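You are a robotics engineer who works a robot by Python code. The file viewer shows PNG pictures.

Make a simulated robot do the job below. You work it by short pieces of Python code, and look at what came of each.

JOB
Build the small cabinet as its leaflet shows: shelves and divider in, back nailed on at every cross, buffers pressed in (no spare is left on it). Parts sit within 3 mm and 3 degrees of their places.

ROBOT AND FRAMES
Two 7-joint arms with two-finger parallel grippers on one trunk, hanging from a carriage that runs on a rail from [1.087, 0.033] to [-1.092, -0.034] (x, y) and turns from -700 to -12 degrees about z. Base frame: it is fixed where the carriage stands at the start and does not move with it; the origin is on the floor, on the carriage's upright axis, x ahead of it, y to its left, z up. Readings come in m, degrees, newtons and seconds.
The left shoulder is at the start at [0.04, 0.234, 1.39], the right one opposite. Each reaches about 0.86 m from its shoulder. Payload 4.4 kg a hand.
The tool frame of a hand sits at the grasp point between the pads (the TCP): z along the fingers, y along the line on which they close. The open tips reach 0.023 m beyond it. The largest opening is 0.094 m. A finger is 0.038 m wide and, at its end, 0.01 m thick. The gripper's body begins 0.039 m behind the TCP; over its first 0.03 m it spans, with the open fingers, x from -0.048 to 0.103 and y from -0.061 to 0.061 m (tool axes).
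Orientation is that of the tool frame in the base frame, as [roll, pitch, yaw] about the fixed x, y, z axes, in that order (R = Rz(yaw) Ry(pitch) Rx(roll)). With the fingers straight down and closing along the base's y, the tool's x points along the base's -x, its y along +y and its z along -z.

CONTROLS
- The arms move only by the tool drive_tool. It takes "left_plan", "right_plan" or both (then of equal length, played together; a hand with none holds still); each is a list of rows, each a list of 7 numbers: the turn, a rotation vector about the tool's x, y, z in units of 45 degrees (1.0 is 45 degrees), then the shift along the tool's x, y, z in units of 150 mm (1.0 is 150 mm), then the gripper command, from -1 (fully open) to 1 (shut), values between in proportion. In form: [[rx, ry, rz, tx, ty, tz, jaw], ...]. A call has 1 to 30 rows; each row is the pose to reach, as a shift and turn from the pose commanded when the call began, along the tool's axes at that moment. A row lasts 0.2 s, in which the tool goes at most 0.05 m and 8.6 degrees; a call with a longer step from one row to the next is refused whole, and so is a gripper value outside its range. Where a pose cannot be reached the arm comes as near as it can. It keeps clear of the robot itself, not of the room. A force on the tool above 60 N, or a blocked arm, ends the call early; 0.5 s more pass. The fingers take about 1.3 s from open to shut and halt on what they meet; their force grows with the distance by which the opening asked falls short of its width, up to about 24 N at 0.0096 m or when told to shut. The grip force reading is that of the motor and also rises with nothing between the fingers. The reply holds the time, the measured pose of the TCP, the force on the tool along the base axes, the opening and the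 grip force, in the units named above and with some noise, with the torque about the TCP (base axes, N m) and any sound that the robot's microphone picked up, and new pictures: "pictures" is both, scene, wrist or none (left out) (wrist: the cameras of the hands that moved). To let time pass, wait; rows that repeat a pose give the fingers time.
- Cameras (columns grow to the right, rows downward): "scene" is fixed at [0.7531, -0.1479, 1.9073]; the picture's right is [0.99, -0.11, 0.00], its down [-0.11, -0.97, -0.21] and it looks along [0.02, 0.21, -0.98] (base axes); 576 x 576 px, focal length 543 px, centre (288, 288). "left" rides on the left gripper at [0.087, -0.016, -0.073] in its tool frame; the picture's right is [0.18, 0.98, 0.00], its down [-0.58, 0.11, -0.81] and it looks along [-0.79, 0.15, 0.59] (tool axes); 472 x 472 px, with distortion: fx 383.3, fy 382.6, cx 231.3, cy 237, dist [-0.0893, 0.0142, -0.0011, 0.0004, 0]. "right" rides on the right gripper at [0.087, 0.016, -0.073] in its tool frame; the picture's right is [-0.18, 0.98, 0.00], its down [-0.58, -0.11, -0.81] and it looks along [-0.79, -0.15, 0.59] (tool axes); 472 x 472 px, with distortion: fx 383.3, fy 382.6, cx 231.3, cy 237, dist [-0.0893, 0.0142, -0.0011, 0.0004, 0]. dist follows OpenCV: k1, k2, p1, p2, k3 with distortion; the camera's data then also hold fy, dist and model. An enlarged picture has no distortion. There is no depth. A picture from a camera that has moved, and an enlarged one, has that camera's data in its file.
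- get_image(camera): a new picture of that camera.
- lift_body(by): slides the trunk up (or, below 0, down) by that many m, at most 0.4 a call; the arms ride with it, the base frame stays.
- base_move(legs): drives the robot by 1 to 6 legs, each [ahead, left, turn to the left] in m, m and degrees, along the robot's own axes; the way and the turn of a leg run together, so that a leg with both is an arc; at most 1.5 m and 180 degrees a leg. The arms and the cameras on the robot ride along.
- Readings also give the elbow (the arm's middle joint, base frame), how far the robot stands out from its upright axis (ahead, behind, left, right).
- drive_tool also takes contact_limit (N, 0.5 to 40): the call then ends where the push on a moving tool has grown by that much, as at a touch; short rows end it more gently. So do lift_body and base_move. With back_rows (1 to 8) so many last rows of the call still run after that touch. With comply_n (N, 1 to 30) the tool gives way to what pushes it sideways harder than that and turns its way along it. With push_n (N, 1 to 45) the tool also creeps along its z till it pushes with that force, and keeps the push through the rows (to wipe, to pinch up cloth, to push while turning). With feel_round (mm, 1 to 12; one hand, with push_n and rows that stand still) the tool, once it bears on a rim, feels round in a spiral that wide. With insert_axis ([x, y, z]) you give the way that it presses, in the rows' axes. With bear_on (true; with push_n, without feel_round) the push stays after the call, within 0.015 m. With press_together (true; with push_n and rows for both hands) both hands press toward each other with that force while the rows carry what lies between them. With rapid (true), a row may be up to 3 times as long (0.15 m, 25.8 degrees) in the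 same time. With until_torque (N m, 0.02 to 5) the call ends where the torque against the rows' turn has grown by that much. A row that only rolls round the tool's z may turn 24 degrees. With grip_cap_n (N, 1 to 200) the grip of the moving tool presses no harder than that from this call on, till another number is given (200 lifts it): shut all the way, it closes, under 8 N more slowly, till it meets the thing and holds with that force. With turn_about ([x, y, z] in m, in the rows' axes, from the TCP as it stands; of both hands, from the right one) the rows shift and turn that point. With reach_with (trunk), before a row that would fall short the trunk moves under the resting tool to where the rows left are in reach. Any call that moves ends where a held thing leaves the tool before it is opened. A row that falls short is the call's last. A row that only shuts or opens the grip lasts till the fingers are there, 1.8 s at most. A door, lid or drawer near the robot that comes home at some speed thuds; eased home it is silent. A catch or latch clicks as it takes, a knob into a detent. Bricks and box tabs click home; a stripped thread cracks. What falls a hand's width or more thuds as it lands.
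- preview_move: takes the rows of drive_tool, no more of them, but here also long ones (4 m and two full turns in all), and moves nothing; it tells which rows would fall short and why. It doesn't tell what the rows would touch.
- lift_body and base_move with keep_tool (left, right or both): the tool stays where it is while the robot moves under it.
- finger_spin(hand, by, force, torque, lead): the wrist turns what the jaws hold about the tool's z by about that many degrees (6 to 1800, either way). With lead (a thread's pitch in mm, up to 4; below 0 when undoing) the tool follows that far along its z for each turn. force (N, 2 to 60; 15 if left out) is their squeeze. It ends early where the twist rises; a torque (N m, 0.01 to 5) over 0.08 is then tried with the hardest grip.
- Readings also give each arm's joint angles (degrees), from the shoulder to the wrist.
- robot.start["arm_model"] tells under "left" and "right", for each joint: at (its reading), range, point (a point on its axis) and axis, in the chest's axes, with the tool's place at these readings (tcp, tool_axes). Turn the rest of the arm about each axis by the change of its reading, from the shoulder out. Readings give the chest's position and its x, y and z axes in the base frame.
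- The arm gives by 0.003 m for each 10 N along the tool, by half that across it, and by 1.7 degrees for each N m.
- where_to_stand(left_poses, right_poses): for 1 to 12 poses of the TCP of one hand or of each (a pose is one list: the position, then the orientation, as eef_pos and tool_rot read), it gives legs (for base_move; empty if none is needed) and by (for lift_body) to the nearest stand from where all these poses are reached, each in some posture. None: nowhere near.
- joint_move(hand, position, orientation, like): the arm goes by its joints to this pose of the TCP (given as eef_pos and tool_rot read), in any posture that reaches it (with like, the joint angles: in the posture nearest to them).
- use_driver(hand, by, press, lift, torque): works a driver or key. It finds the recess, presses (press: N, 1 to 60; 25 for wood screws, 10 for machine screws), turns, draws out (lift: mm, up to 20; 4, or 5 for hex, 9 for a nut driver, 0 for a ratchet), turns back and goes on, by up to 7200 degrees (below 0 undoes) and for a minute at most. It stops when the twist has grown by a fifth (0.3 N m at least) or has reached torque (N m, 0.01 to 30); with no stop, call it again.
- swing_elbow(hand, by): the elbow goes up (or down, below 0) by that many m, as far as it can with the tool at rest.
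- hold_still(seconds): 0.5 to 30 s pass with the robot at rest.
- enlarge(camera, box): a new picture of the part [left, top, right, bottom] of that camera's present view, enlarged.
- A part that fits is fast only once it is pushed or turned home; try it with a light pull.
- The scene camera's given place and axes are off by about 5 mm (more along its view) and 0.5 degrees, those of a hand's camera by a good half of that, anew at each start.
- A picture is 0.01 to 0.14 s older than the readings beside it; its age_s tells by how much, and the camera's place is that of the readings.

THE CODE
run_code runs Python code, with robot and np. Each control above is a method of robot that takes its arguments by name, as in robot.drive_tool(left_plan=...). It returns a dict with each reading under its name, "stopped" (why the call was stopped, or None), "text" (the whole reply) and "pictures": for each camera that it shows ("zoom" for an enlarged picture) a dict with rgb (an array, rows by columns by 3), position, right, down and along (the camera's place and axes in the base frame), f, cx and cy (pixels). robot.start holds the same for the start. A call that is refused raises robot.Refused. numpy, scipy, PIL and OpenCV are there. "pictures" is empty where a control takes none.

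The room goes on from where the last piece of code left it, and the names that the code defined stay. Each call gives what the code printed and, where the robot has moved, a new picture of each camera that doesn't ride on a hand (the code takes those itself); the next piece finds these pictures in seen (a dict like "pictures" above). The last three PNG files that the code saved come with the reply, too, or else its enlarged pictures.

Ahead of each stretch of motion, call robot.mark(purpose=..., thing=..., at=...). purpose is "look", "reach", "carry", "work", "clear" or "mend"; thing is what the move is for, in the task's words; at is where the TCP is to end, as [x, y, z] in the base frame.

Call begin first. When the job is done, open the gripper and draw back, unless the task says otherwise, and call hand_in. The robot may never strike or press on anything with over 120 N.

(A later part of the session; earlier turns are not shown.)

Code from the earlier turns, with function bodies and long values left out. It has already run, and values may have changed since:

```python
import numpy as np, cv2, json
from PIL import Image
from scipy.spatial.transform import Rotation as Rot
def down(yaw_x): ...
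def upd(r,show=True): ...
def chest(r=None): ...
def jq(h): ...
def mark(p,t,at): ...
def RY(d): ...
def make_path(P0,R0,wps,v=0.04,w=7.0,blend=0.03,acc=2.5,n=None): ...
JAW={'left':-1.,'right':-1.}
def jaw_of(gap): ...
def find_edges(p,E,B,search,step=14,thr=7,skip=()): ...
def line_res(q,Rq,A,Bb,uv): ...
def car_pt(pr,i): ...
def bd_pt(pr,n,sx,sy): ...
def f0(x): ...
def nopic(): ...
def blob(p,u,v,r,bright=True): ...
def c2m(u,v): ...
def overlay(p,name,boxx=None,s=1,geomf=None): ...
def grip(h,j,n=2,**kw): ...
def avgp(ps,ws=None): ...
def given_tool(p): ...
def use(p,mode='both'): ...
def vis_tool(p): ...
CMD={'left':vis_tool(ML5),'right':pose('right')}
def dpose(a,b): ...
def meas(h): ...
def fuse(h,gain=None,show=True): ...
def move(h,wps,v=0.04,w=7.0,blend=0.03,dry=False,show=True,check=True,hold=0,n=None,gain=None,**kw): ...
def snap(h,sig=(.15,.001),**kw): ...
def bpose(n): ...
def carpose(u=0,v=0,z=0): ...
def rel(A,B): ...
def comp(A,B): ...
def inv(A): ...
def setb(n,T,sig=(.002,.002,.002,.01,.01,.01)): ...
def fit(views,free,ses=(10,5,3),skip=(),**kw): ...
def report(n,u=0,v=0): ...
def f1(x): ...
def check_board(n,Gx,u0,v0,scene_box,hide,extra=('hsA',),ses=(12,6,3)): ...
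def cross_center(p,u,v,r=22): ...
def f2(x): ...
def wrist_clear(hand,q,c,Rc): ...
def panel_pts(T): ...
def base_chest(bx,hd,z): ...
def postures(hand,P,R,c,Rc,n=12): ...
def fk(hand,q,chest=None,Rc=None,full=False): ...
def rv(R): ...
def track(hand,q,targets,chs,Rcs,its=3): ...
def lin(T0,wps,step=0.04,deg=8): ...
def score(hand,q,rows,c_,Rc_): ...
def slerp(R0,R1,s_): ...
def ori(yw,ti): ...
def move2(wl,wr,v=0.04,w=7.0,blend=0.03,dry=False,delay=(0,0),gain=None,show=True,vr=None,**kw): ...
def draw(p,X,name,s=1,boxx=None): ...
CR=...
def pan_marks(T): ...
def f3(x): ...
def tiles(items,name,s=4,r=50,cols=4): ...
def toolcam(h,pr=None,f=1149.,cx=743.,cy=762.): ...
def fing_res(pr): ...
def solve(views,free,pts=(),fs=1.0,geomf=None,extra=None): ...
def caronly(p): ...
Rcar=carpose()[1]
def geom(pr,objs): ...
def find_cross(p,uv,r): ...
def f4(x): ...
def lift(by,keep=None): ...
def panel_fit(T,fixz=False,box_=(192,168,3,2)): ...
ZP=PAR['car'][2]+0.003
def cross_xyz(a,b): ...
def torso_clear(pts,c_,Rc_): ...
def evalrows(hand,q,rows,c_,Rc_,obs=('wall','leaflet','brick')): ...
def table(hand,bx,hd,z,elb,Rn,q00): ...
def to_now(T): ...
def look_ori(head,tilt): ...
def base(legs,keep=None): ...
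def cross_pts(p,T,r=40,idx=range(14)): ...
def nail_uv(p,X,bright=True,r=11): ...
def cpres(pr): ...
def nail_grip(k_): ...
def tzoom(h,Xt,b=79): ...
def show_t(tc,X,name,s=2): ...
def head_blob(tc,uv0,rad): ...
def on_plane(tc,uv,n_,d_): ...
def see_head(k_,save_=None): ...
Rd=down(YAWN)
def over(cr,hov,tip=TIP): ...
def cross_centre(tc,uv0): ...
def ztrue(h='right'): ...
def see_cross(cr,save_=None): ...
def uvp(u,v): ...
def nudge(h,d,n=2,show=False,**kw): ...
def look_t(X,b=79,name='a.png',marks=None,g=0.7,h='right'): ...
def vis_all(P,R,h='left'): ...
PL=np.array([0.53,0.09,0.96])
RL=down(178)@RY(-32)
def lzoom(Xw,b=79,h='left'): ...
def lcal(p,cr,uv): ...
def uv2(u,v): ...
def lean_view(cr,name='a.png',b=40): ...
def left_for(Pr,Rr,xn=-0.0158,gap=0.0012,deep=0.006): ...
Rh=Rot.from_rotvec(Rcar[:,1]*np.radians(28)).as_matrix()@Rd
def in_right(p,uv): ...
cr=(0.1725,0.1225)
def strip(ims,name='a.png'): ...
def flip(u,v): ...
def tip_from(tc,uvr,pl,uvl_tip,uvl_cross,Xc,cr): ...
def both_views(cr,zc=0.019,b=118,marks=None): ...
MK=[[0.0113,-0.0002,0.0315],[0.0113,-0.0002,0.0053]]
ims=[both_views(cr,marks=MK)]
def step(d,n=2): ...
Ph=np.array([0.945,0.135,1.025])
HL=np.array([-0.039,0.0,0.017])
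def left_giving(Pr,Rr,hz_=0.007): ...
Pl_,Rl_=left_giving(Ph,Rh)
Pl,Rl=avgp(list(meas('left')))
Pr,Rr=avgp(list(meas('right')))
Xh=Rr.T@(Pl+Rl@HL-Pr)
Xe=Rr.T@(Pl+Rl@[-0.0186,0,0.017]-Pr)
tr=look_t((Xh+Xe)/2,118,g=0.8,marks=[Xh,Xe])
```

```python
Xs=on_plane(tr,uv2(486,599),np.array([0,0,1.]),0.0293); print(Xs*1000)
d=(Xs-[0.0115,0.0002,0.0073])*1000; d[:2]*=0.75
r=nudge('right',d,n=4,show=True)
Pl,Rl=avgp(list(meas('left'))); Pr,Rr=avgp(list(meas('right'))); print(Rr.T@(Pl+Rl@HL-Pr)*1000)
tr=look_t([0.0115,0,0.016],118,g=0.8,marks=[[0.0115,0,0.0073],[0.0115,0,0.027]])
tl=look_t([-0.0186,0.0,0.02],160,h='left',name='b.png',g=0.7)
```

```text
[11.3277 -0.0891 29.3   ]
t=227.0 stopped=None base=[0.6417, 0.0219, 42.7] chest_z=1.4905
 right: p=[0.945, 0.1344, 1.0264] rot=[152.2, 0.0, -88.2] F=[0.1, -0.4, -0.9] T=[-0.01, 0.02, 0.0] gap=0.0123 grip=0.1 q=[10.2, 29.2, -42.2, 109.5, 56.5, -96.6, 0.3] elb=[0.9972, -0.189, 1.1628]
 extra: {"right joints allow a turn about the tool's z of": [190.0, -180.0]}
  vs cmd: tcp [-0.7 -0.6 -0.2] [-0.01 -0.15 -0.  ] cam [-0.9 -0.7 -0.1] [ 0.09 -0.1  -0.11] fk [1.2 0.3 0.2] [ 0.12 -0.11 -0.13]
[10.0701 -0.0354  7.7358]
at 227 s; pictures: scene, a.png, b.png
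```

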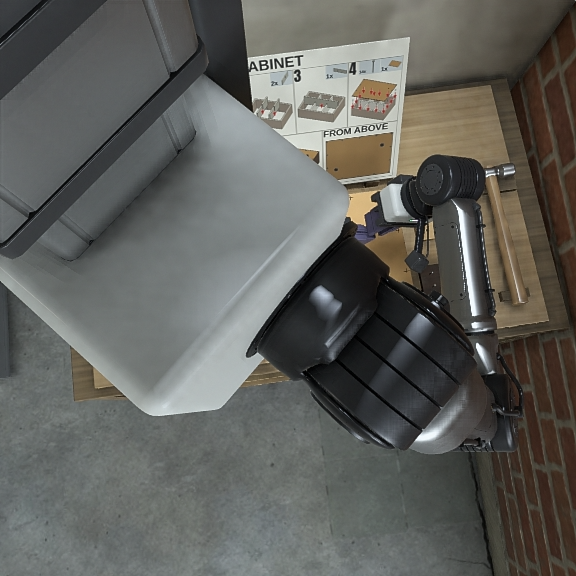

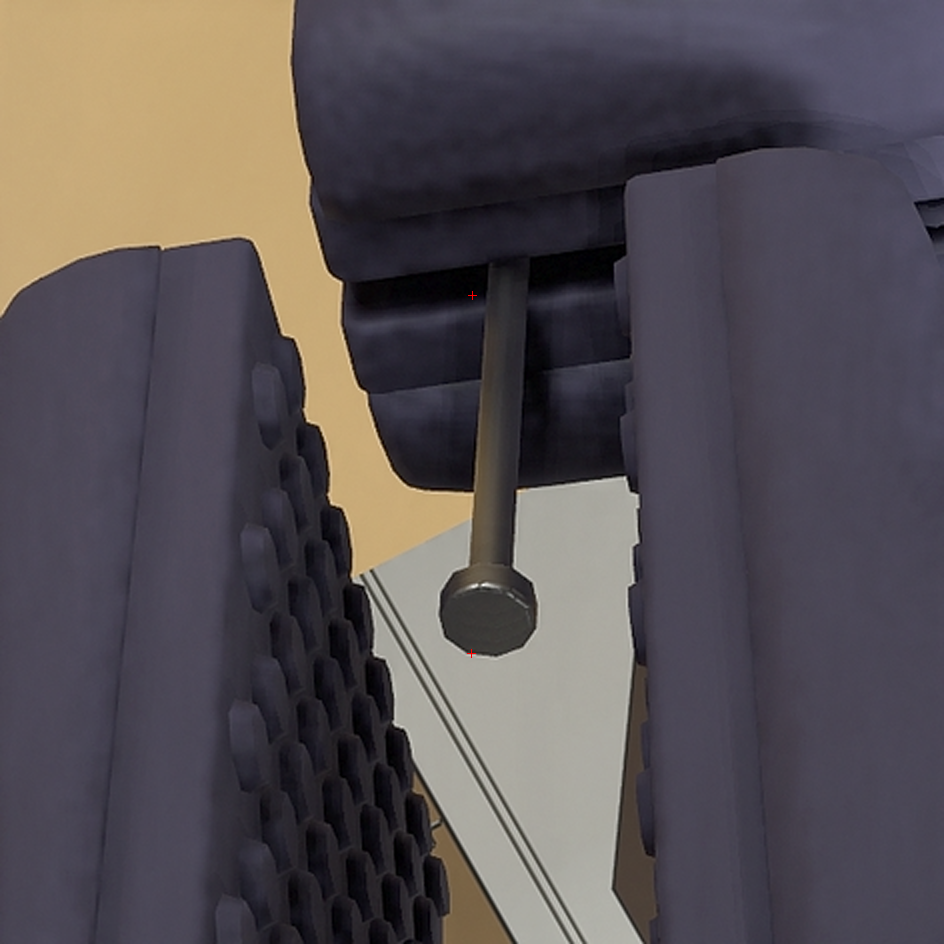

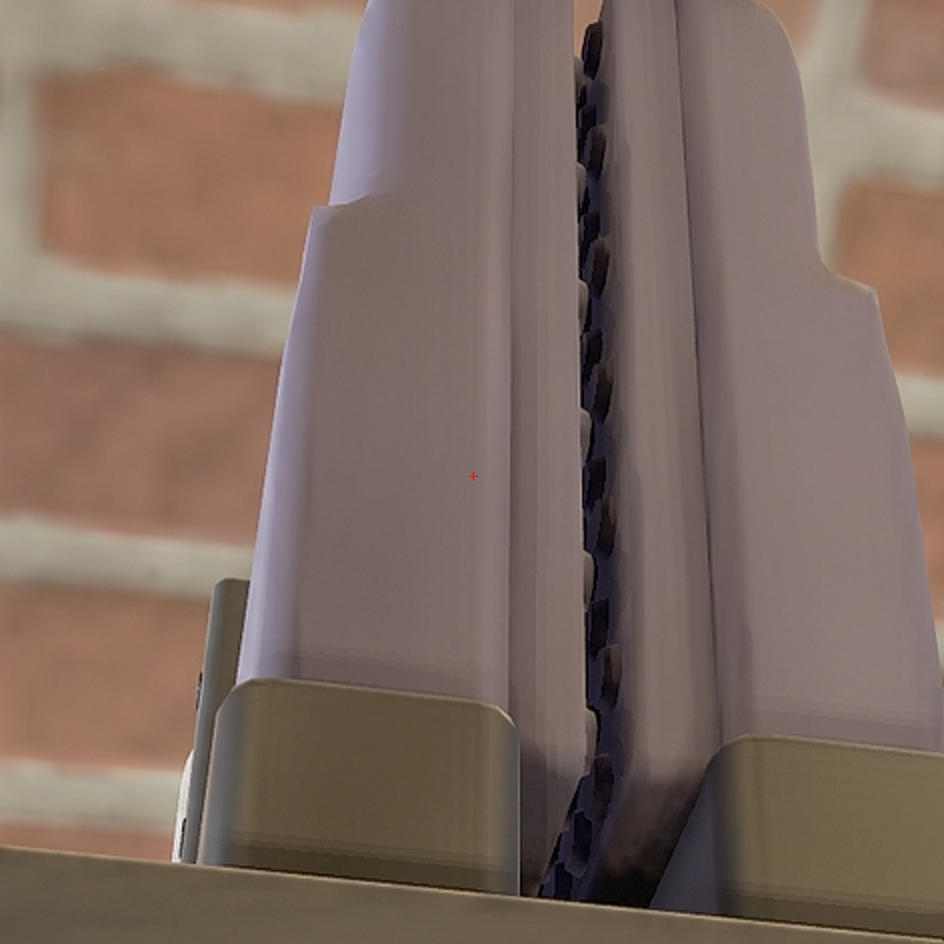

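```python
P,R=CMD['right']
r=move('right',[(P+R@[0,0.0008,0.0008],R,1.0)],n=1,check=False,pictures='none',gain=0,show=False)
r=grip('right',1.0,1,pictures='none')
r=grip('left',jaw_of(0.016),1,pictures='none')
cr=(0.1725,0.042); TIP=np.array([0.012,0,0.0338])
mark('carry','nail',over(cr,0,TIP))
Pl,Rl=CMD['left']; Pr,Rr=CMD['right']
r=move2([(Pl-Rl[:,2]*0.04,Rl,jaw_of(0.04)),(PL+[0.08,0,0.015],RL,-1.0),(PL,RL,-1.0)],[(Pr-Rr[:,2]*0.008+[0.012,0,0],Rr),(over(cr,0.05,TIP),Rd),(over(cr,0.008,TIP),Rd)],v=0.04,vr=0.025,blend=0.012,delay=(0,1),pictures='none')
X,im,tc,s=see_cross(cr,None)
tc=look_t([0.011,0,0.024],118,marks=[X,[0.012,-0.0002,0.0338],[0.012,-0.0002,0.0076]],g=0.8)
pl=lean_view(cr,'b.png',b=40)
```

```text
t=228.1 stopped=None base=[0.6417, 0.0219, 42.7] chest_z=1.4905
 right: p=[0.9448, 0.1336, 1.027] rot=[152.2, 0.0, -88.2] F=[1.1, -0.1, 0.6] T=[-0.01, 0.01, 0.02] gap=0.0022 grip=24.3 q=[10.1, 29.2, -42.3, 109.6, 56.5, -96.7, 0.3] elb=[0.9992, -0.1894, 1.1637]
 extra: {'left_mean force': [-0.99, -0.26, 0.19], 'right_mean force': [0.35, -0.23, -0.19], "right joints allow a turn about the tool's z of": [190.0, -180.0]}
t=228.9 stopped=None base=[0.6417, 0.0219, 42.7] chest_z=1.4905
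 left: p=[0.9087, 0.1236, 0.9928] rot=[-179.8, 61.8, -178.1] F=[0.4, -0.3, 0.5] T=[-0.01, -0.02, 0.02] gap=0.0154 grip=0.0 q=[-17.5, 2.6, -47.6, 99.2, -24.9, -24.4, 15.6] elb=[0.4466, 0.1501, 1.1259]
 extra: {'left_mean force': [-0.39, -0.12, -0.47], 'right_mean force': [0.3, 0.2, -0.05], "left joints allow a turn about the tool's z of": [290.0, -70.0]}
sim left 13 rows q [-58.  31. -39. 118. -36. -28.  23.] elb [0.194 0.169 1.294] err 0.0 0.0 margin 8.0 j 1 {'carcass': (0.04, 'cam')}
sim right 13 rows q [ 15.  25. -53.  93.  27. -83.  -1.] elb [ 1.    -0.15   1.157] err 0.0 0.0 margin 18.0 j 6 {}
arm to arm 0.048
t=231.9 stopped=None base=[0.6417, 0.0219, 42.7] chest_z=1.4906
 left: p=[0.5283, 0.0917, 0.959] rot=[179.8, 32.2, 177.6] F=[0.0, 0.1, -0.2] T=[-0.01, -0.02, 0.01] gap=0.0938 grip=0.1 q=[-57.1, 32.1, -39.3, 117.5, -36.5, -27.6, 24.4] elb=[0.1936, 0.1734, 1.2912]
 right: p=[1.0061, 0.1711, 0.9268] rot=[-179.7, -0.1, -88.2] F=[0.9, -0.5, 0.0] T=[-0.04, -0.01, 0.0] gap=0.0022 grip=23.8 q=[15.2, 24.6, -53.0, 92.3, 26.7, -82.8, -0.5] elb=[1.0005, -0.1462, 1.158]
 extra: {"left joints allow a turn about the tool's z of": [270.0, -190.0], "right joints allow a turn about the tool's z of": [170.0, -220.0]}
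  vs cmd: tcp [-1.7  1.7 -1. ] [ 0.16 -0.21 -0.29] cam [-0.5  2.4 -0.8] [ 0.08 -0.27 -0.16] fk [-1.1  2.5 -0.9] [ 0.21 -0.19 -0.32]
  vs cmd: tcp [-1.7  1.3 -0.1] [-0.09 -0.3  -0.02] cam [-1.4  2.2 -0.9] [-0.05 -0.28 -0.11] fk [-0.3  2.2 -1.2] [-0.13 -0.35 -0.01]
cross in tool [14.  -0.5 41.2] expected [12.4 -0.3 41.2] score 0.82
at 232 s; pictures: scene, a.png, b.png
```

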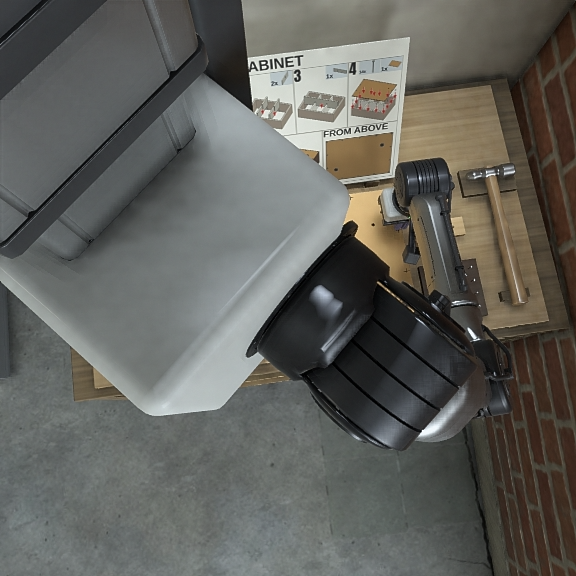

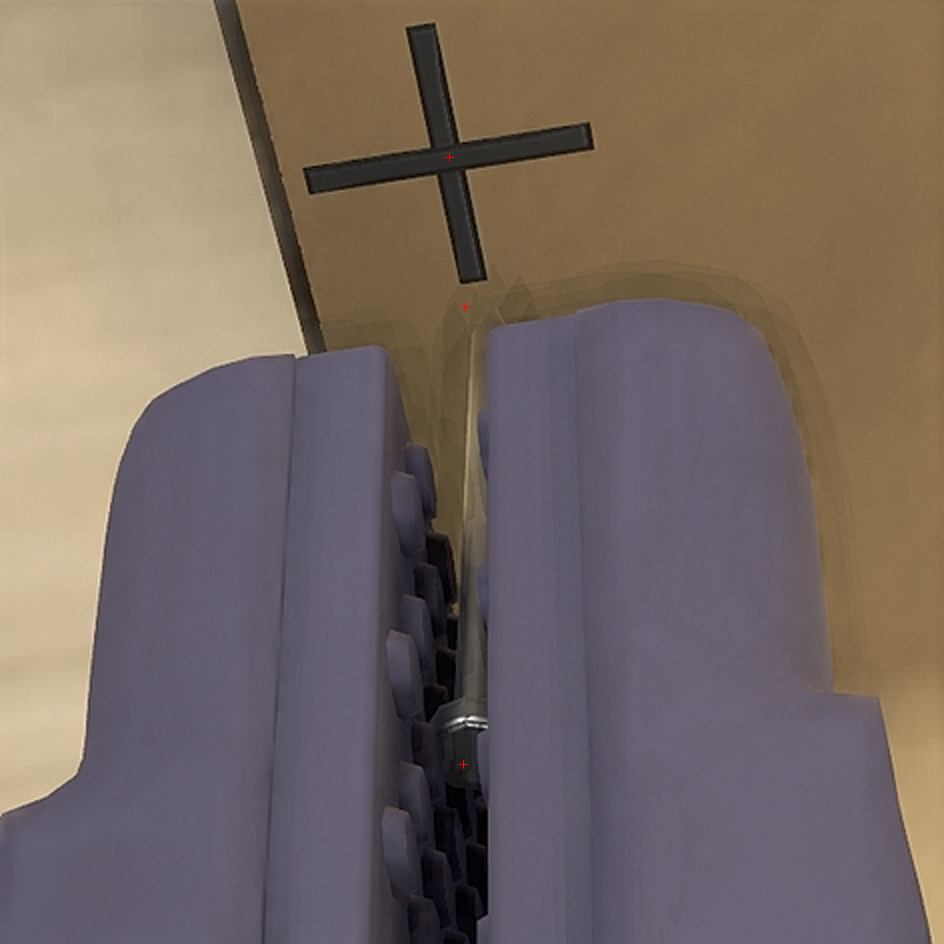

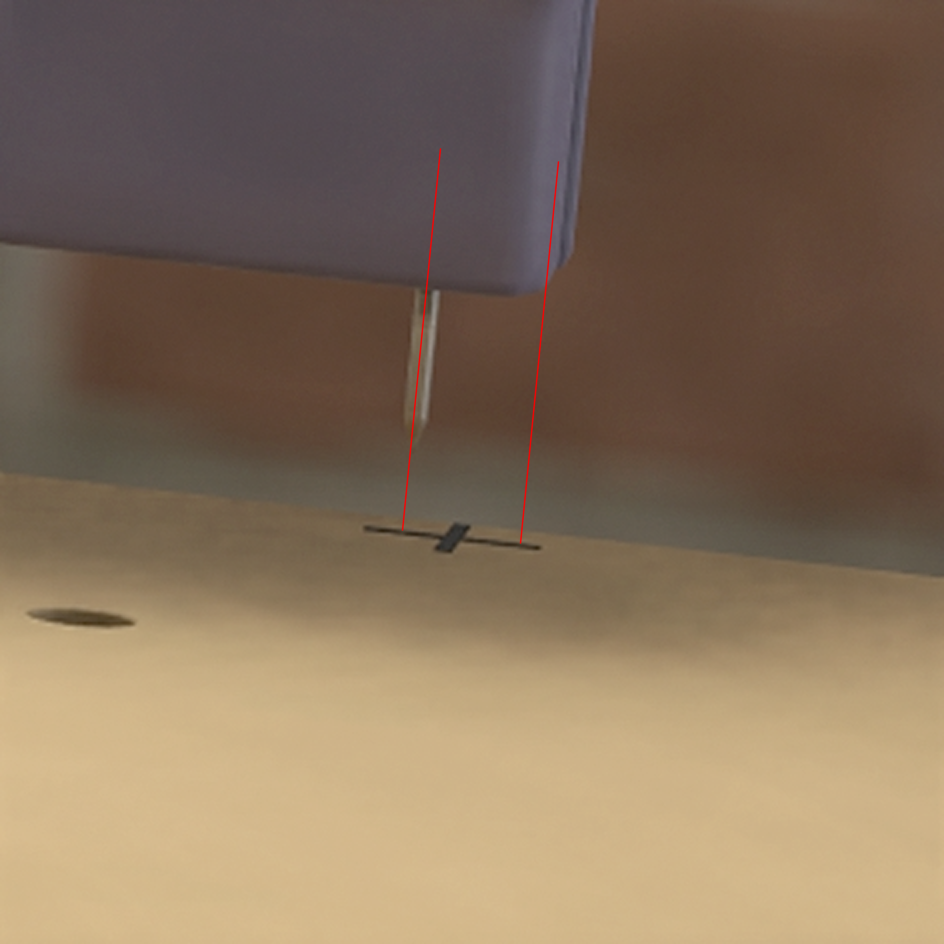

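```python
def jac(h,q):
    c_,Rc_=chest(); P0,R0=fk(h,q,c_,Rc_)[:2]; J=np.zeros((6,7))
    for j in range(7):
        qq=np.array(q,float); qq[j]+=0.01; P1,R1=fk(h,qq,c_,Rc_)[:2]; J[:3,j]=(P1-P0)/np.radians(0.01); J[3:,j]=rv(R1@R0.T)/np.radians(0.01)
    return J,P0,R0
def give(q,xn,C,h='right',zt=0.032):
    J,P0,R0=jac(h,q); F=-R0[:,2]; r_=R0@[xn,0,zt]; w=np.r_[F,np.cross(r_,F)]
    d=J@(C*(J.T@w)); dp=d[:3]+np.cross(d[3:],R0@[xn,0,0.006])
    return R0.T@dp*1000,np.degrees(R0.T@d[3:])
qB=[21.5,13.5,-52.6,77.3,25.3,-81.5,-3.7]; qB2=[18.5,17.3,-51.9,82.9,25.4,-82,-3.9]; qA=[-3,43.5,-45.9,106.7,27.6,-72.4,-2.1]
DAT=[(qB,0.012,(-0.14,-0.10,-0.44),-0.005),(qB2,-0.016,(-0.19,-0.13,-0.45),-0.054),(qA,0.0,(-0.11,-0.08,-0.34),-0.012)]
from scipy.optimize import least_squares
def Cof(x): return np.exp(np.array([x[0],x[0],x[1],x[1],x[2],x[2],x[2]]))
def res(x):
    o=[]
    for q_,xn,d,ry in DAT:
        a,b=give(q_,xn,Cof(x)); o+=list((a-d)/0.02)+[(abs(b[1])-abs(ry))/0.01]
    return np.r_[o,(x[0]-x[1])/0.7]
s_=least_squares(res,np.log([1/500,1/400,1/60])); CJ=Cof(s_.x); print(1/CJ,s_.cost)
for q_,xn,d,ry in DAT: print(give(q_,xn,CJ),d,ry)
c_,Rc_=chest()
for cr_ in CR:
    rows=make_path(*CMD['right'],[(over(cr_,0.03),Rd),(over(cr_,0),Rd)]); q_=track('right',jq('right'),[x[:2] for x in rows],[c_]*len(rows),[Rc_]*len(rows))[-1][0]
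    print(cr_,q_.round(0),give(q_,0.012,CJ)[0].round(3))
```

```text
[2554.0697 2554.0697  413.8359  413.8359   90.4916   90.4916   90.4916] 127.84894979391008
(array([-0.2408, -0.0506, -0.2954]), array([ 0.0032, -0.0428,  0.0002])) (-0.14, -0.1, -0.44) -0.005
(array([-0.3071, -0.0647, -0.3434]), array([ 0.0054, -0.0647,  0.0009])) (-0.19, -0.13, -0.45) -0.054
(array([-0.2436, -0.0898, -0.2488]), array([ 0.0121, -0.0446, -0.0007])) (-0.11, -0.08, -0.34) -0.012
(-0.1725, -0.1225) [-18.  23. -75. 110. -12. -84.  28.] [-0.148  0.129 -0.249]
(-0.1725, 0.1225) [  3.  -6. -73.  82.   1. -89.  24.] [-0.2    0.101 -0.299]
(-0.09, -0.1225) [-15.  30. -68. 115.  -3. -82.  22.] [-0.167  0.089 -0.236]
(-0.09, 0.1225) [  7.   0. -68.  87.   7. -89.  19.] [-0.204  0.067 -0.291]
(0, -0.1225) [-10.  36. -61. 116.   8. -79.  16.] [-0.187  0.039 -0.228]
(0, 0.1225) [ 12.   6. -63.  88.  14. -88.  13.] [-0.215  0.027 -0.289]
(0.09, -0.1225) [ -6.  42. -54. 114.  19. -75.   9.] [-0.203 -0.019 -0.225]
(0.09, 0.1225) [ 17.  11. -58.  85.  21. -85.   5.] [-0.227 -0.014 -0.292]
(0.1725, -0.1225) [ -1.  45. -49. 108.  29. -72.   0.] [-0.212 -0.081 -0.231]
(0.1725, 0.1225) [ 22.  14. -54.  79.  26. -82.  -2.] [-0.238 -0.048 -0.297]
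(-0.1725, -0.042) [-11.  14. -75. 104.  -7. -88.  27.] [-0.159  0.111 -0.264]
(-0.1725, 0.042) [ -4.   4. -74.  95.  -2. -90.  25.] [-0.176  0.1   -0.28 ]
(0.1725, -0.042) [  7.  35. -51. 102.  28. -79.  -0.] [-0.214 -0.079 -0.26 ]
(0.1725, 0.042) [ 15.  25. -53.  92.  27. -82.  -1.] [-0.222 -0.069 -0.283]
at 232 s; pictures: none, as the robot has not moved
```

```python
def give(q,xn,x,h='right',zt=0.032):
    J,P0,R0=jac(h,q); F=-R0[:,2]; r_=R0@[xn,0,zt]; w=np.r_[F,np.cross(r_,F)]; e=np.exp(x)
    C=np.array([e[0],e[0],e[1],e[1],e[2],e[2],e[2]]); d=J@(C*(J.T@w))
    d[:3]+=F*e[3]; d[3:]+=w[3:]*e[4]
    top=np.array([0.642,0.022,2.1]); th=np.cross(P0+r_-top,F)*e[5]; d[:3]+=np.cross(th,P0-top); d[3:]+=th
    dp=d[:3]+np.cross(d[3:],R0@[xn,0,0.006])
    return R0.T@dp*1000,np.degrees(R0.T@d[3:])
x0=np.log([1/1500,1/800,1/150,0.0001,0.02,1/4000])
def res(x):
    o=[]
    for q_,xn,d,ry in DAT:
        a,b=give(q_,xn,x); o+=list((a-d)/0.02)+[(b[1]-ry)/0.01]
    return np.r_[o,(x-x0)/1.5]
s_=least_squares(res,x0); XC=s_.x; print(1/np.exp(XC),s_.cost)
for q_,xn,d,ry in DAT: print(give(q_,xn,XC),d,ry)
for cr_ in CR:
    rows=make_path(*CMD['right'],[(over(cr_,0.03),Rd),(over(cr_,0),Rd)]); q_=track('right',jq('right'),[x[:2] for x in rows],[c_]*len(rows),[Rc_]*len(rows))[-1][0]
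    print(cr_,q_.round(0),give(q_,0.012,XC)[0].round(3))
```

```text
[2198.349  1408.4311  121.0083 3845.8351   43.8735 9868.6328] 4.845095447043137
(array([-0.155 , -0.0941, -0.4242]), array([ 0.0071, -0.0014, -0.0009])) (-0.14, -0.1, -0.44) -0.005
(array([-0.2   , -0.0994, -0.4406]), array([ 0.0077, -0.0523, -0.0005])) (-0.19, -0.13, -0.45) -0.054
(array([-0.0921, -0.1084, -0.3645]), array([ 0.0094, -0.0153, -0.0003])) (-0.11, -0.08, -0.34) -0.012
(-0.1725, -0.1225) [-18.  23. -75. 110. -12. -84.  28.] [-0.049  0.061 -0.349]
(-0.1725, 0.1225) [  3.  -6. -73.  82.   1. -89.  24.] [-0.14   0.059 -0.407]
(-0.09, -0.1225) [-15.  30. -68. 115.  -3. -82.  22.] [-0.054  0.025 -0.341]
(-0.09, 0.1225) [  7.   0. -68.  87.   7. -89.  19.] [-0.141  0.025 -0.4  ]
(0, -0.1225) [-10.  36. -61. 116.   8. -79.  16.] [-0.06  -0.016 -0.339]
(0, 0.1225) [ 12.   6. -63.  88.  14. -88.  13.] [-0.144 -0.014 -0.399]
(0.09, -0.1225) [ -6.  42. -54. 114.  19. -75.   9.] [-0.065 -0.061 -0.347]
(0.09, 0.1225) [ 17.  11. -58.  85.  21. -85.   5.] [-0.149 -0.055 -0.408]
(0.1725, -0.1225) [ -1.  45. -49. 108.  29. -72.   0.] [-0.068 -0.105 -0.362]
(0.1725, 0.1225) [ 22.  14. -54.  79.  26. -82.  -2.] [-0.153 -0.092 -0.424]
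(-0.1725, -0.042) [-11.  14. -75. 104.  -7. -88.  27.] [-0.078  0.056 -0.362]
(-0.1725, 0.042) [ -4.   4. -74.  95.  -2. -90.  25.] [-0.11   0.055 -0.382]
(0.1725, -0.042) [  7.  35. -51. 102.  28. -79.  -0.] [-0.094 -0.105 -0.379]
(0.1725, 0.042) [ 15.  25. -53.  92.  27. -82.  -1.] [-0.123 -0.1   -0.4  ]
at 232 s; pictures: none, as the robot has not moved
```

```python
T_=tip_from(tc,uv2(492,305),pl,flip(415,445),flip(453,538),X,cr); H_=on_plane(tc,uv2(463,750),np.array([0,0,1.]),T_[2]-0.0262); print(T_*1000,H_*1000)
LEDGE=0.0056
def press(cr,X,TIP,lean,F=22,slip=None,g=0.8):
    """X: cross, TIP: point of the nail (tool frame); lean: shift of the hand that rights the nail (m)"""
    P,R=CMD['right']; gv=give(jq('right'),0.012,XC)[0]*0.001
    slip=max(0,TIP[2]-0.0262-LEDGE) if slip is None else slip
    d=np.r_[(X-TIP)[:2]*g,X[2]-TIP[2]]
    a=[np.r_[d[:2]*k1,d[2]*k2] for k1,k2 in((0.6,0.3),(1,0.72),(1,1))]
    e=-gv*F+np.r_[lean[0],lean[1],slip+0.0015]
    a+=[d+np.r_[e[:2]*k1,e[2]*k2] for k1,k2 in((0.2,0.22),(0.5,0.46),(0.78,0.7),(0.94,0.88),(1,1),(1,1),(1,1))]
    mark('work','nail',P+R@(d+[0,0,slip+0.0015]))
    r=robot.drive_tool(right_plan=[[0,0,0,*(x/0.15),1] for x in a],pictures='none'); upd(r,False); CMD['right']=(P+R@a[-1],R)
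    print('press',(d*1000).round(1),(e*1000).round(1),'F',r['right_mean force'],'T',r['right_wrist_torque'],'p',r['right_eef_pos'],r['stopped']); return r
MK=[[0.012,-0.0002,0.0303],[0.012,-0.0002,0.0056]]
ims=[]
r=press(cr,X,T_,(T_-H_)[:2]*[0.6,0.8]); ims.append(both_views(cr,marks=MK)); strip(ims)
```

```text
[10.9776  0.7489 35.0674] [11.4795 -0.316   8.8674]
press [ 2.4 -1.   6.2] [ 2.4  3.  13.6] F [-0.19, 0.07, 21.73] T [-0.28, 0.06, 0.01] p [1.0075, 0.1696, 0.9157] None
at 234 s; pictures: scene, a.png
```

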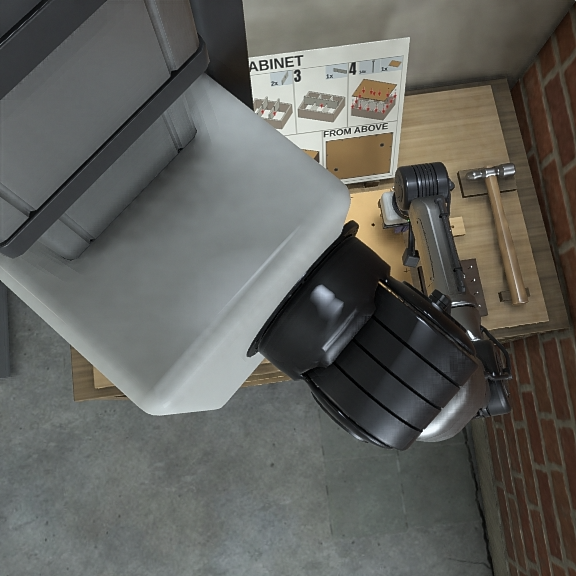

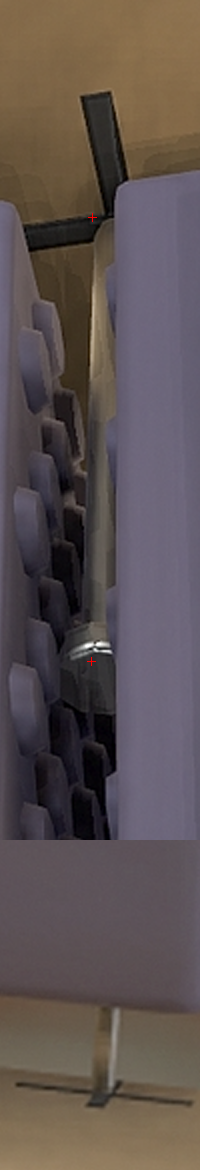

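```python
def release(F,gap=0.012):
    P,R=CMD['right']; e=give(jq('right'),0.012,XC)[0]*0.001*(F-1.5)
    mark('clear','nail',P+R@e+[0,0,0.04])
    rows=[[0,0,0,*(e*k/0.15),1] for k in (0.35,0.8,1)]+[[0,0,0,*(e/0.15),jaw_of(gap)]]
    r=robot.drive_tool(right_plan=rows,pictures='none'); upd(r,False); CMD['right']=(P+R@e,R); JAW['right']=jaw_of(gap); print('released',r['right_contact_force'],r['right_finger_gap'],r['stopped']); return r
r=release(21.7)
tc=look_t([0.012,0,0.017],100,marks=MK,g=0.8)
pl=lean_view(cr,'b.png',b=40)
```

```text
released [0.0, -0.3, 0.2] 0.0122 None
at 236 s; pictures: scene, a.png, b.png
```

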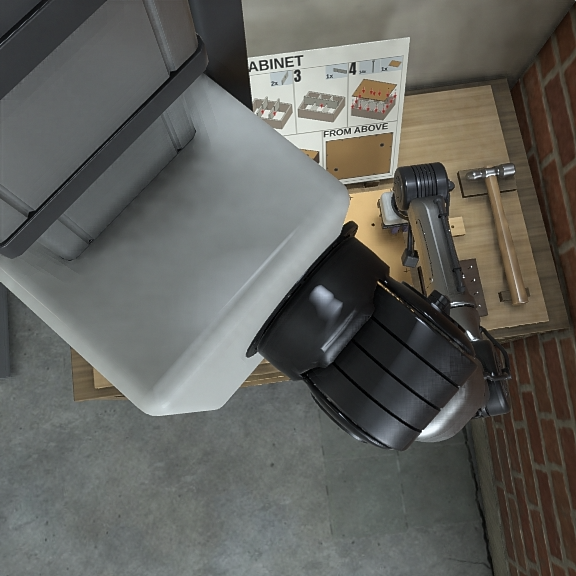

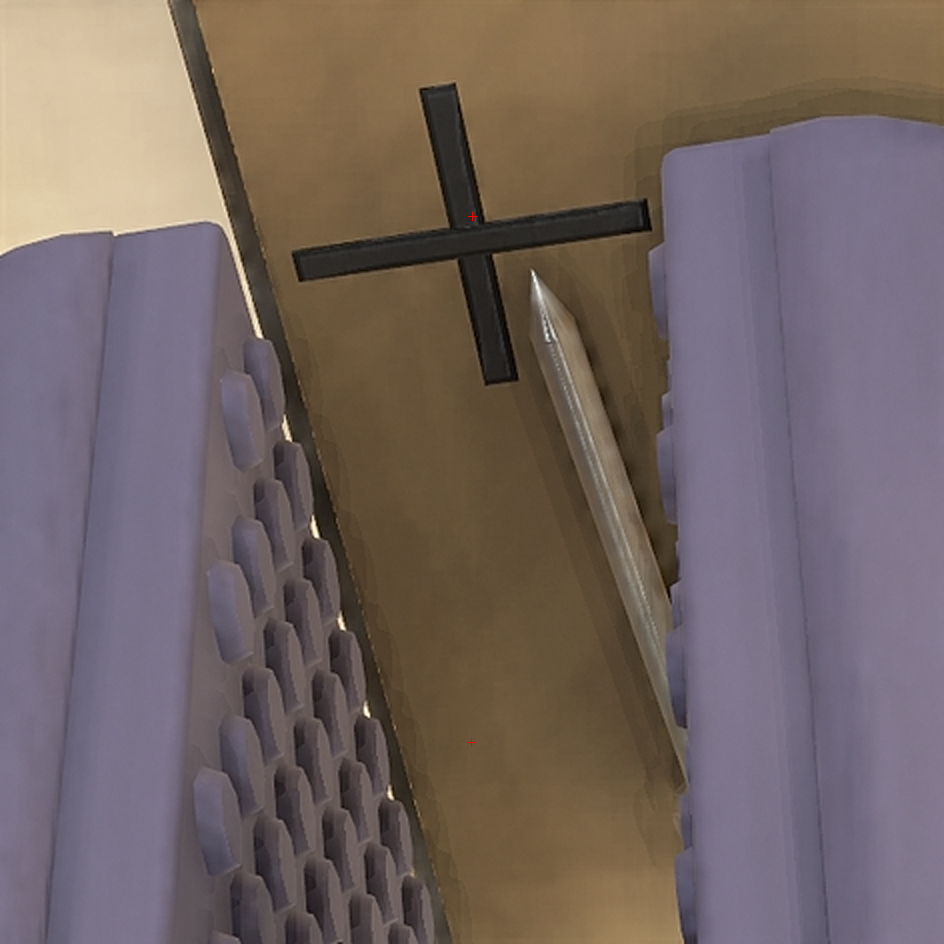

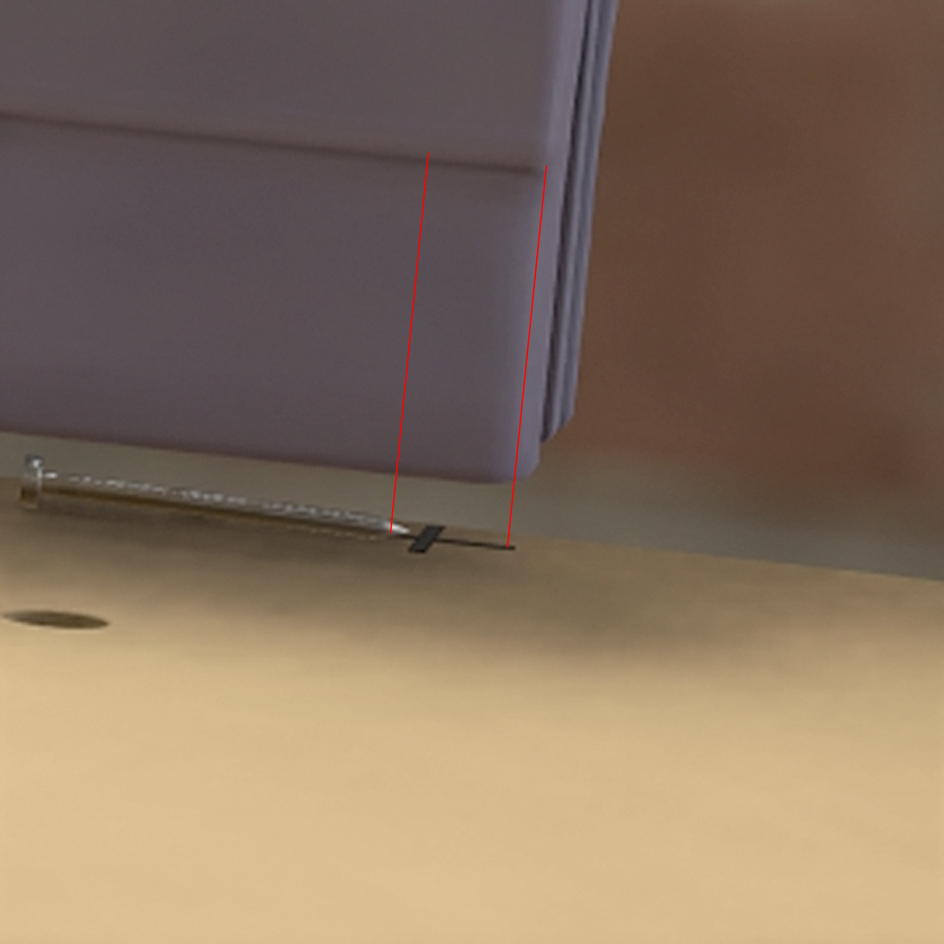

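```python
P,R=CMD['right']; z=ztrue(); P=np.r_[P[:2],z]
c=cross_xyz(*cr); Xc=on_plane(tc,uv2(471,241),R[2],ZP-P[2]); P=c-R@Xc
def onw(uv,h): return P+R@on_plane(tc,uv2(*uv),R[2],ZP+h-P[2])
t0=onw((533,270),0.0007); t1=onw((668,690),0.0014); dirn=(t1-t0)/np.linalg.norm(t1-t0); print(t0,t1,dirn,np.degrees(np.arctan2(dirn[1],dirn[0])))
yawn=np.degrees(np.arctan2(-dirn[1],-dirn[0])); Rp=down(yawn)
Pp=t0+dirn*0.007; Pp[2]=ZP+0.023; Pp=Pp-Rp@[-0.0186,0,0]; print(Pp,yawn)
Pw=np.array([1.17,0.03,0.99])
Pr,Rr=CMD['right']
move2([(np.array([0.75,0.12,0.99]),down(-150)@RY(-15)),(Pp+[-0.03,0,0.06],Rp),(Pp+[0,0,0.012],Rp)],[(Pr+[0,0,0.04],Rr),(Pw,Rd)],dry=True)
```

```text
[1.0062 0.1587 0.8858] [1.0037 0.1778 0.8865] [-0.129   0.991   0.0363] 97.41768067248407
[1.0077 0.1472 0.9081] -82.58231932751593
sim left 20 rows q [ 13. -23. -39.  55.  -9. -80. 100.] elb [0.693 0.166 1.168] err 0.0 0.0 margin 0.0 j 2 {}
sim right 20 rows q [ 13.  49. -41.  98.  46. -78. -16.] elb [ 1.07  -0.268  1.243] err 0.0 0.0 margin 29.0 j 6 {}
arm to arm 0.064
every row is in reach
at 236 s; pictures: scene
```

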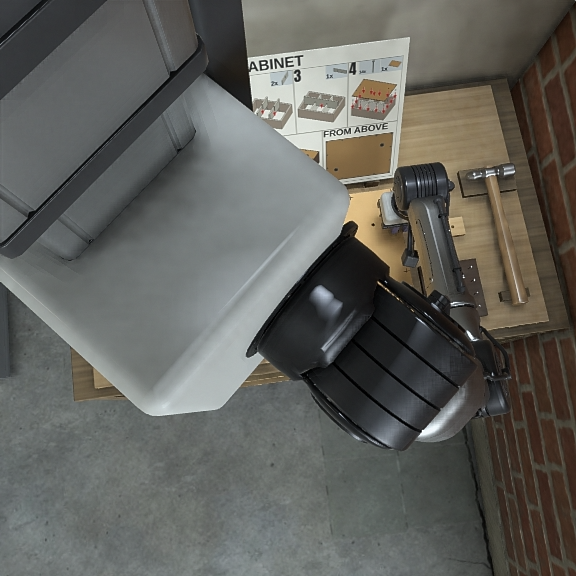

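```python
hd=t0+dirn*0.0256; hd[2]=ZP+0.00175; print(hd)
Rp=down(yawn); Pp=hd-Rp@[0.0115,0,0]; Pp[2]=ZP+0.023
mark('mend','nail',Pp)
P,R=CMD['right']
r=move('right',[(Pp+[0,0,0.0065],Rp)],v=0.012,check=False,pictures='none')
z=ztrue(); P,R=CMD['right']; CMD['right']=(np.r_[P[:2],z],R); P,R=CMD['right']
Xh=R.T@(hd-P); Xt=R.T@(t0-P)
tc=look_t((Xh+Xt)/2,140,marks=[Xh,Xt],g=0.8)
```

```text
[1.0029 0.1841 0.8869]
t=237.0 stopped=None base=[0.6417, 0.0219, 42.7] chest_z=1.4911
 right: p=[1.0013, 0.1947, 0.9147] rot=[-180.0, -0.2, -82.4] F=[-0.8, -0.1, -0.2] T=[-0.01, 0.0, 0.02] gap=0.0122 grip=0.1 q=[17.9, 21.3, -55.3, 86.8, 26.9, -81.0, -5.7] elb=[0.9972, -0.1194, 1.1583]
 extra: {"right joints allow a turn about the tool's z of": [170.0, -220.0]}
  vs cmd: tcp [-0.1 -0.8  0.1] [-0.2  -0.03  0.18] cam [ 0.1  0.8 -0.9] [-0.04 -0.18  0.  ] fk [-0.6  0.5 -0. ] [-0.11 -0.16  0.07]
at 237 s; pictures: scene, a.png
```

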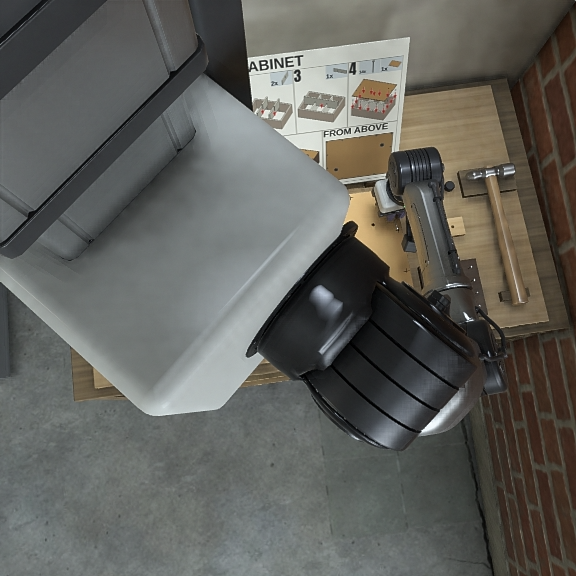

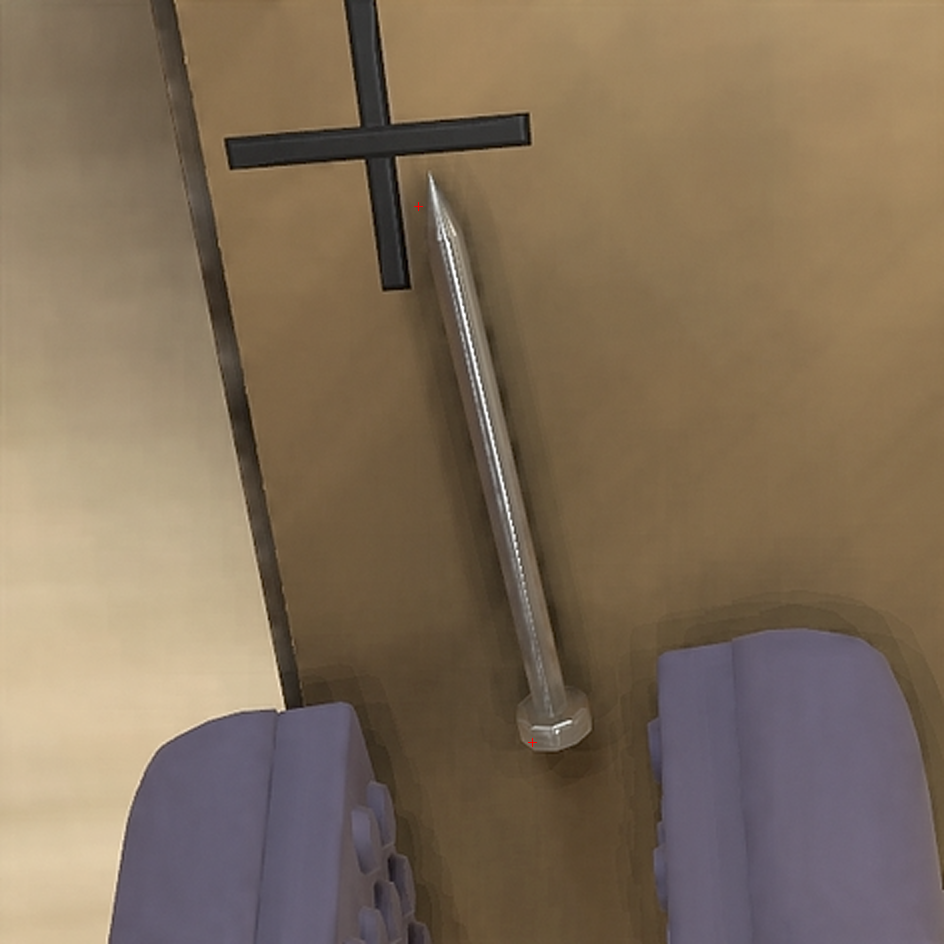

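```python
for uv in [(285,706),(302,706),(155,0),(173,0)]: print(on_plane(tc,uv2(*uv),R[2],ZP-P[2]-(0.003 if uv[0] in(285,155) else 0))*1000)
r=move('right',[(P+R@[0.0005,0.001,0.004],R),(P+R@[0.0005,0.001,0.009],R)],n=4,blend=0.001,check=False,contact_limit=2.5,pictures='none')
r=grip('right',1.0,2,pictures='none')
r=nudge('right',[0,0,-15],n=3,show=True)
tc=look_t([0.025,0,0.0215],140,marks=[[0.012,0,0.0215],[0.0376,0,0.0225]],g=0.8)
pl=lzoom(CMD['right'][0]+Rp@[0.02,0,0.022],79); Image.fromarray(pl['rgb'][::-1,::-1]).resize((944,944)).save('b.png')
```

```text
[ 12.2195 -12.264   32.2867]
[ 14.2285 -10.704   29.2872]
[44.8922 -8.7791 32.3005]
[45.9613 -7.459  29.3005]
t=238.4 stopped=stopped in row 4 (right hand): the force on the tool changed by as much as was asked; the commanded pose now lies on the row's line, as far along as the tool got base=[0.6417, 0.0219, 42.7] chest_z=1.4911
 right: p=[1.0002, 0.1947, 0.9069] rot=[-180.0, -0.1, -82.5] F=[-0.4, 0.4, 0.1] T=[0.02, 0.0, -0.06] gap=0.0122 grip=0.0 q=[17.5, 21.2, -55.4, 86.0, 26.7, -80.1, -5.8] elb=[0.9935, -0.1202, 1.1547]
 extra: {"right joints allow a turn about the tool's z of": [170.0, -210.0], 'stopped in row 4 (right hand)': "the force on the tool changed by as much as was asked; the commanded pose now lies on the row's line, as far along as the tool got"}
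  vs cmd: tcp [-0.3 -0.2  1.5] [-0.08  0.01  0.06] cam [-0.1 -0.9  3.5] [-0.05 -0.1  -0.12] fk [-1.  -1.5  2.8] [-0.14 -0.04 -0.05]
t=239.6 stopped=None base=[0.6417, 0.0219, 42.7] chest_z=1.4911
 right: p=[1.0002, 0.1946, 0.907] rot=[-180.0, -0.1, -82.5] F=[0.4, 0.3, 1.0] T=[-0.03, -0.02, 0.03] gap=0.0022 grip=24.1 q=[17.5, 21.2, -55.5, 86.0, 26.7, -80.1, -5.8] elb=[0.9935, -0.1202, 1.1547]
 extra: {'left_mean force': [-0.07, 0.16, -0.09], 'right_mean force': [0.14, 0.0, 0.35], "right joints allow a turn about the tool's z of": [170.0, -210.0]}
t=240.6 stopped=None base=[0.6417, 0.0219, 42.7] chest_z=1.4911
 right: p=[1.0002, 0.1943, 0.9228] rot=[-180.0, -0.1, -82.5] F=[-0.2, -0.1, 0.2] T=[0.04, -0.02, 0.0] gap=0.0022 grip=23.5 q=[17.8, 21.8, -55.1, 88.7, 27.1, -82.3, -5.2] elb=[0.9991, -0.1249, 1.1575]
 extra: {"right joints allow a turn about the tool's z of": [170.0, -220.0]}
  vs cmd: tcp [-0.1 -0.1 -0.1] [-0.01  0.05  0.09] cam [-1.   0.3  0.6] [ 0.03 -0.05 -0.18] fk [-0.7  0.6  0. ] [ 0.03 -0.03  0.07]
at 241 s; pictures: scene, a.png, b.png
```

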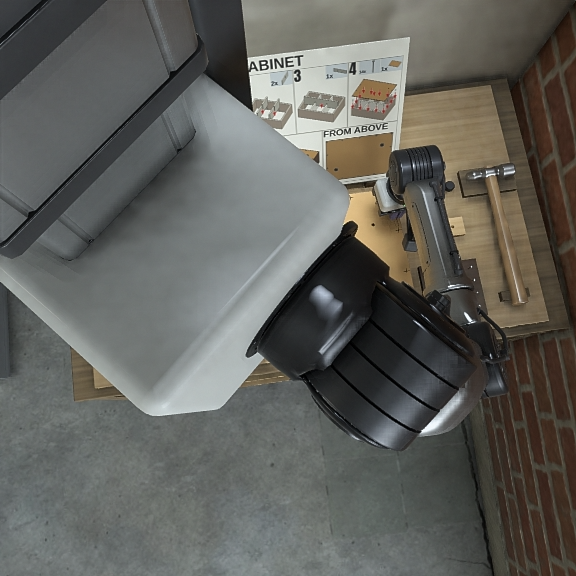

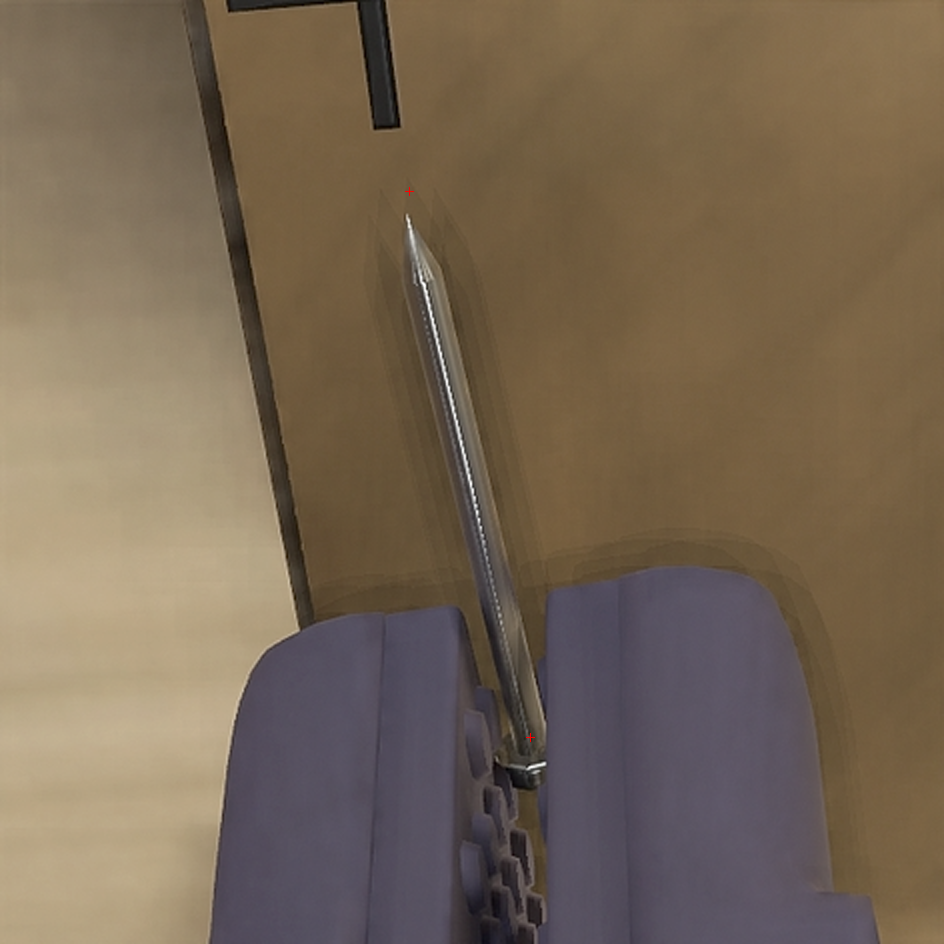

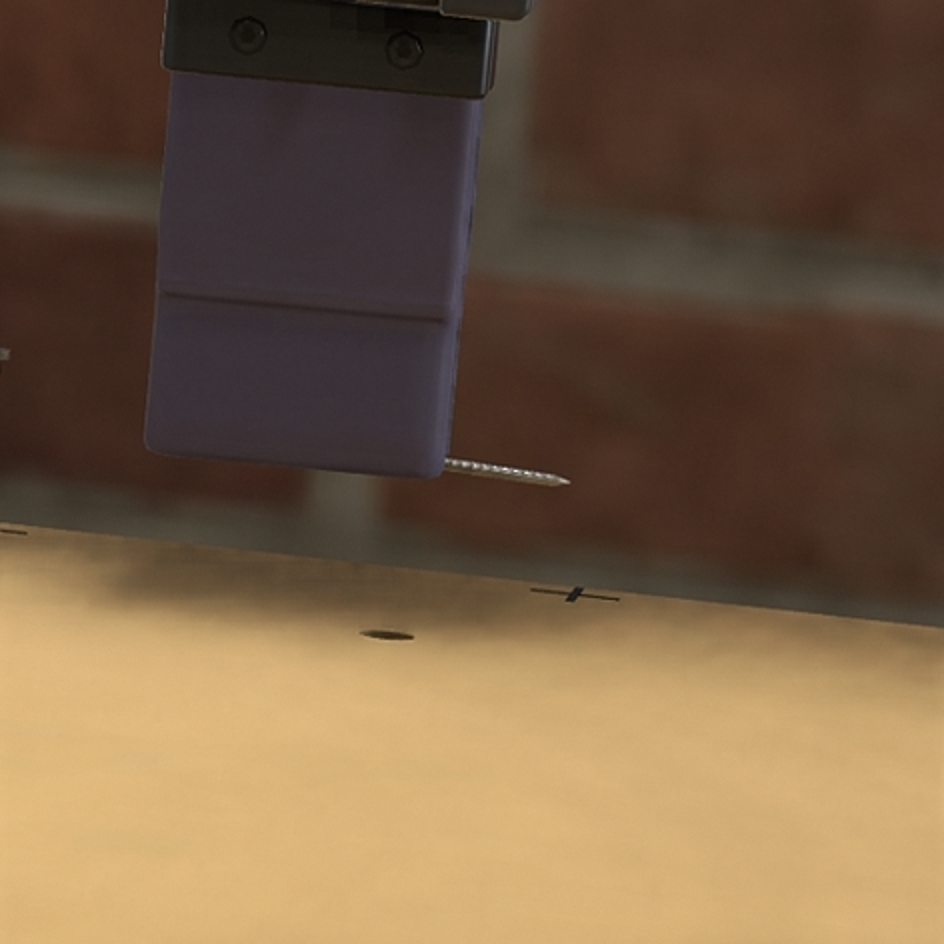

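```python
TN=np.array([0.0363,0.0,0.0222])
def meet(Nw,beta=33,alpha=79):
    Rr=Rot.from_rotvec(Rcar[:,1]*np.radians(beta)).as_matrix()@Rd; Pr=Nw-Rr@TN
    zl=Rcar@[np.sin(np.radians(alpha)),0,-np.cos(np.radians(alpha))]; xl=-Rcar[:,1]; Rl=np.stack([xl,np.cross(zl,xl),zl],1)
    return Pr,Rr,Nw-Rl@[-0.0116,0,0.017],Rl
Nw=np.array([0.93,0.115,0.985]); Pr_,Rr_,Pl_,Rl_=meet(Nw); print(Pr_,Pl_)
Pc,Rc_=CMD['left']
move2([(Pl_-Rl_[:,2]*0.12+[0,0,0.0],slerp(Rc_,Rl_,0.8),jaw_of(0.03)),(Pl_-Rl_[:,2]*0.05,Rl_,jaw_of(0.016)),(Pl_-Rl_[:,2]*0.018,Rl_)],[(Pr_,Rr_)],dry=True)
```

```text
[0.9409 0.1517 1.0036] [0.9137 0.1029 0.9882]
sim left 18 rows q [-24.  -1. -42.  91.  14.   5.  60.] elb [0.432 0.111 1.139] err 0.0 0.0 margin 10.0 j 1 {}
sim right 18 rows q [ 11.  26. -43. 101.  60. -95.  -4.] elb [ 0.992 -0.17   1.157] err 0.0 0.0 margin 20.0 j 6 {}
arm to arm 0.058
every row is in reach
at 241 s; pictures: scene
```

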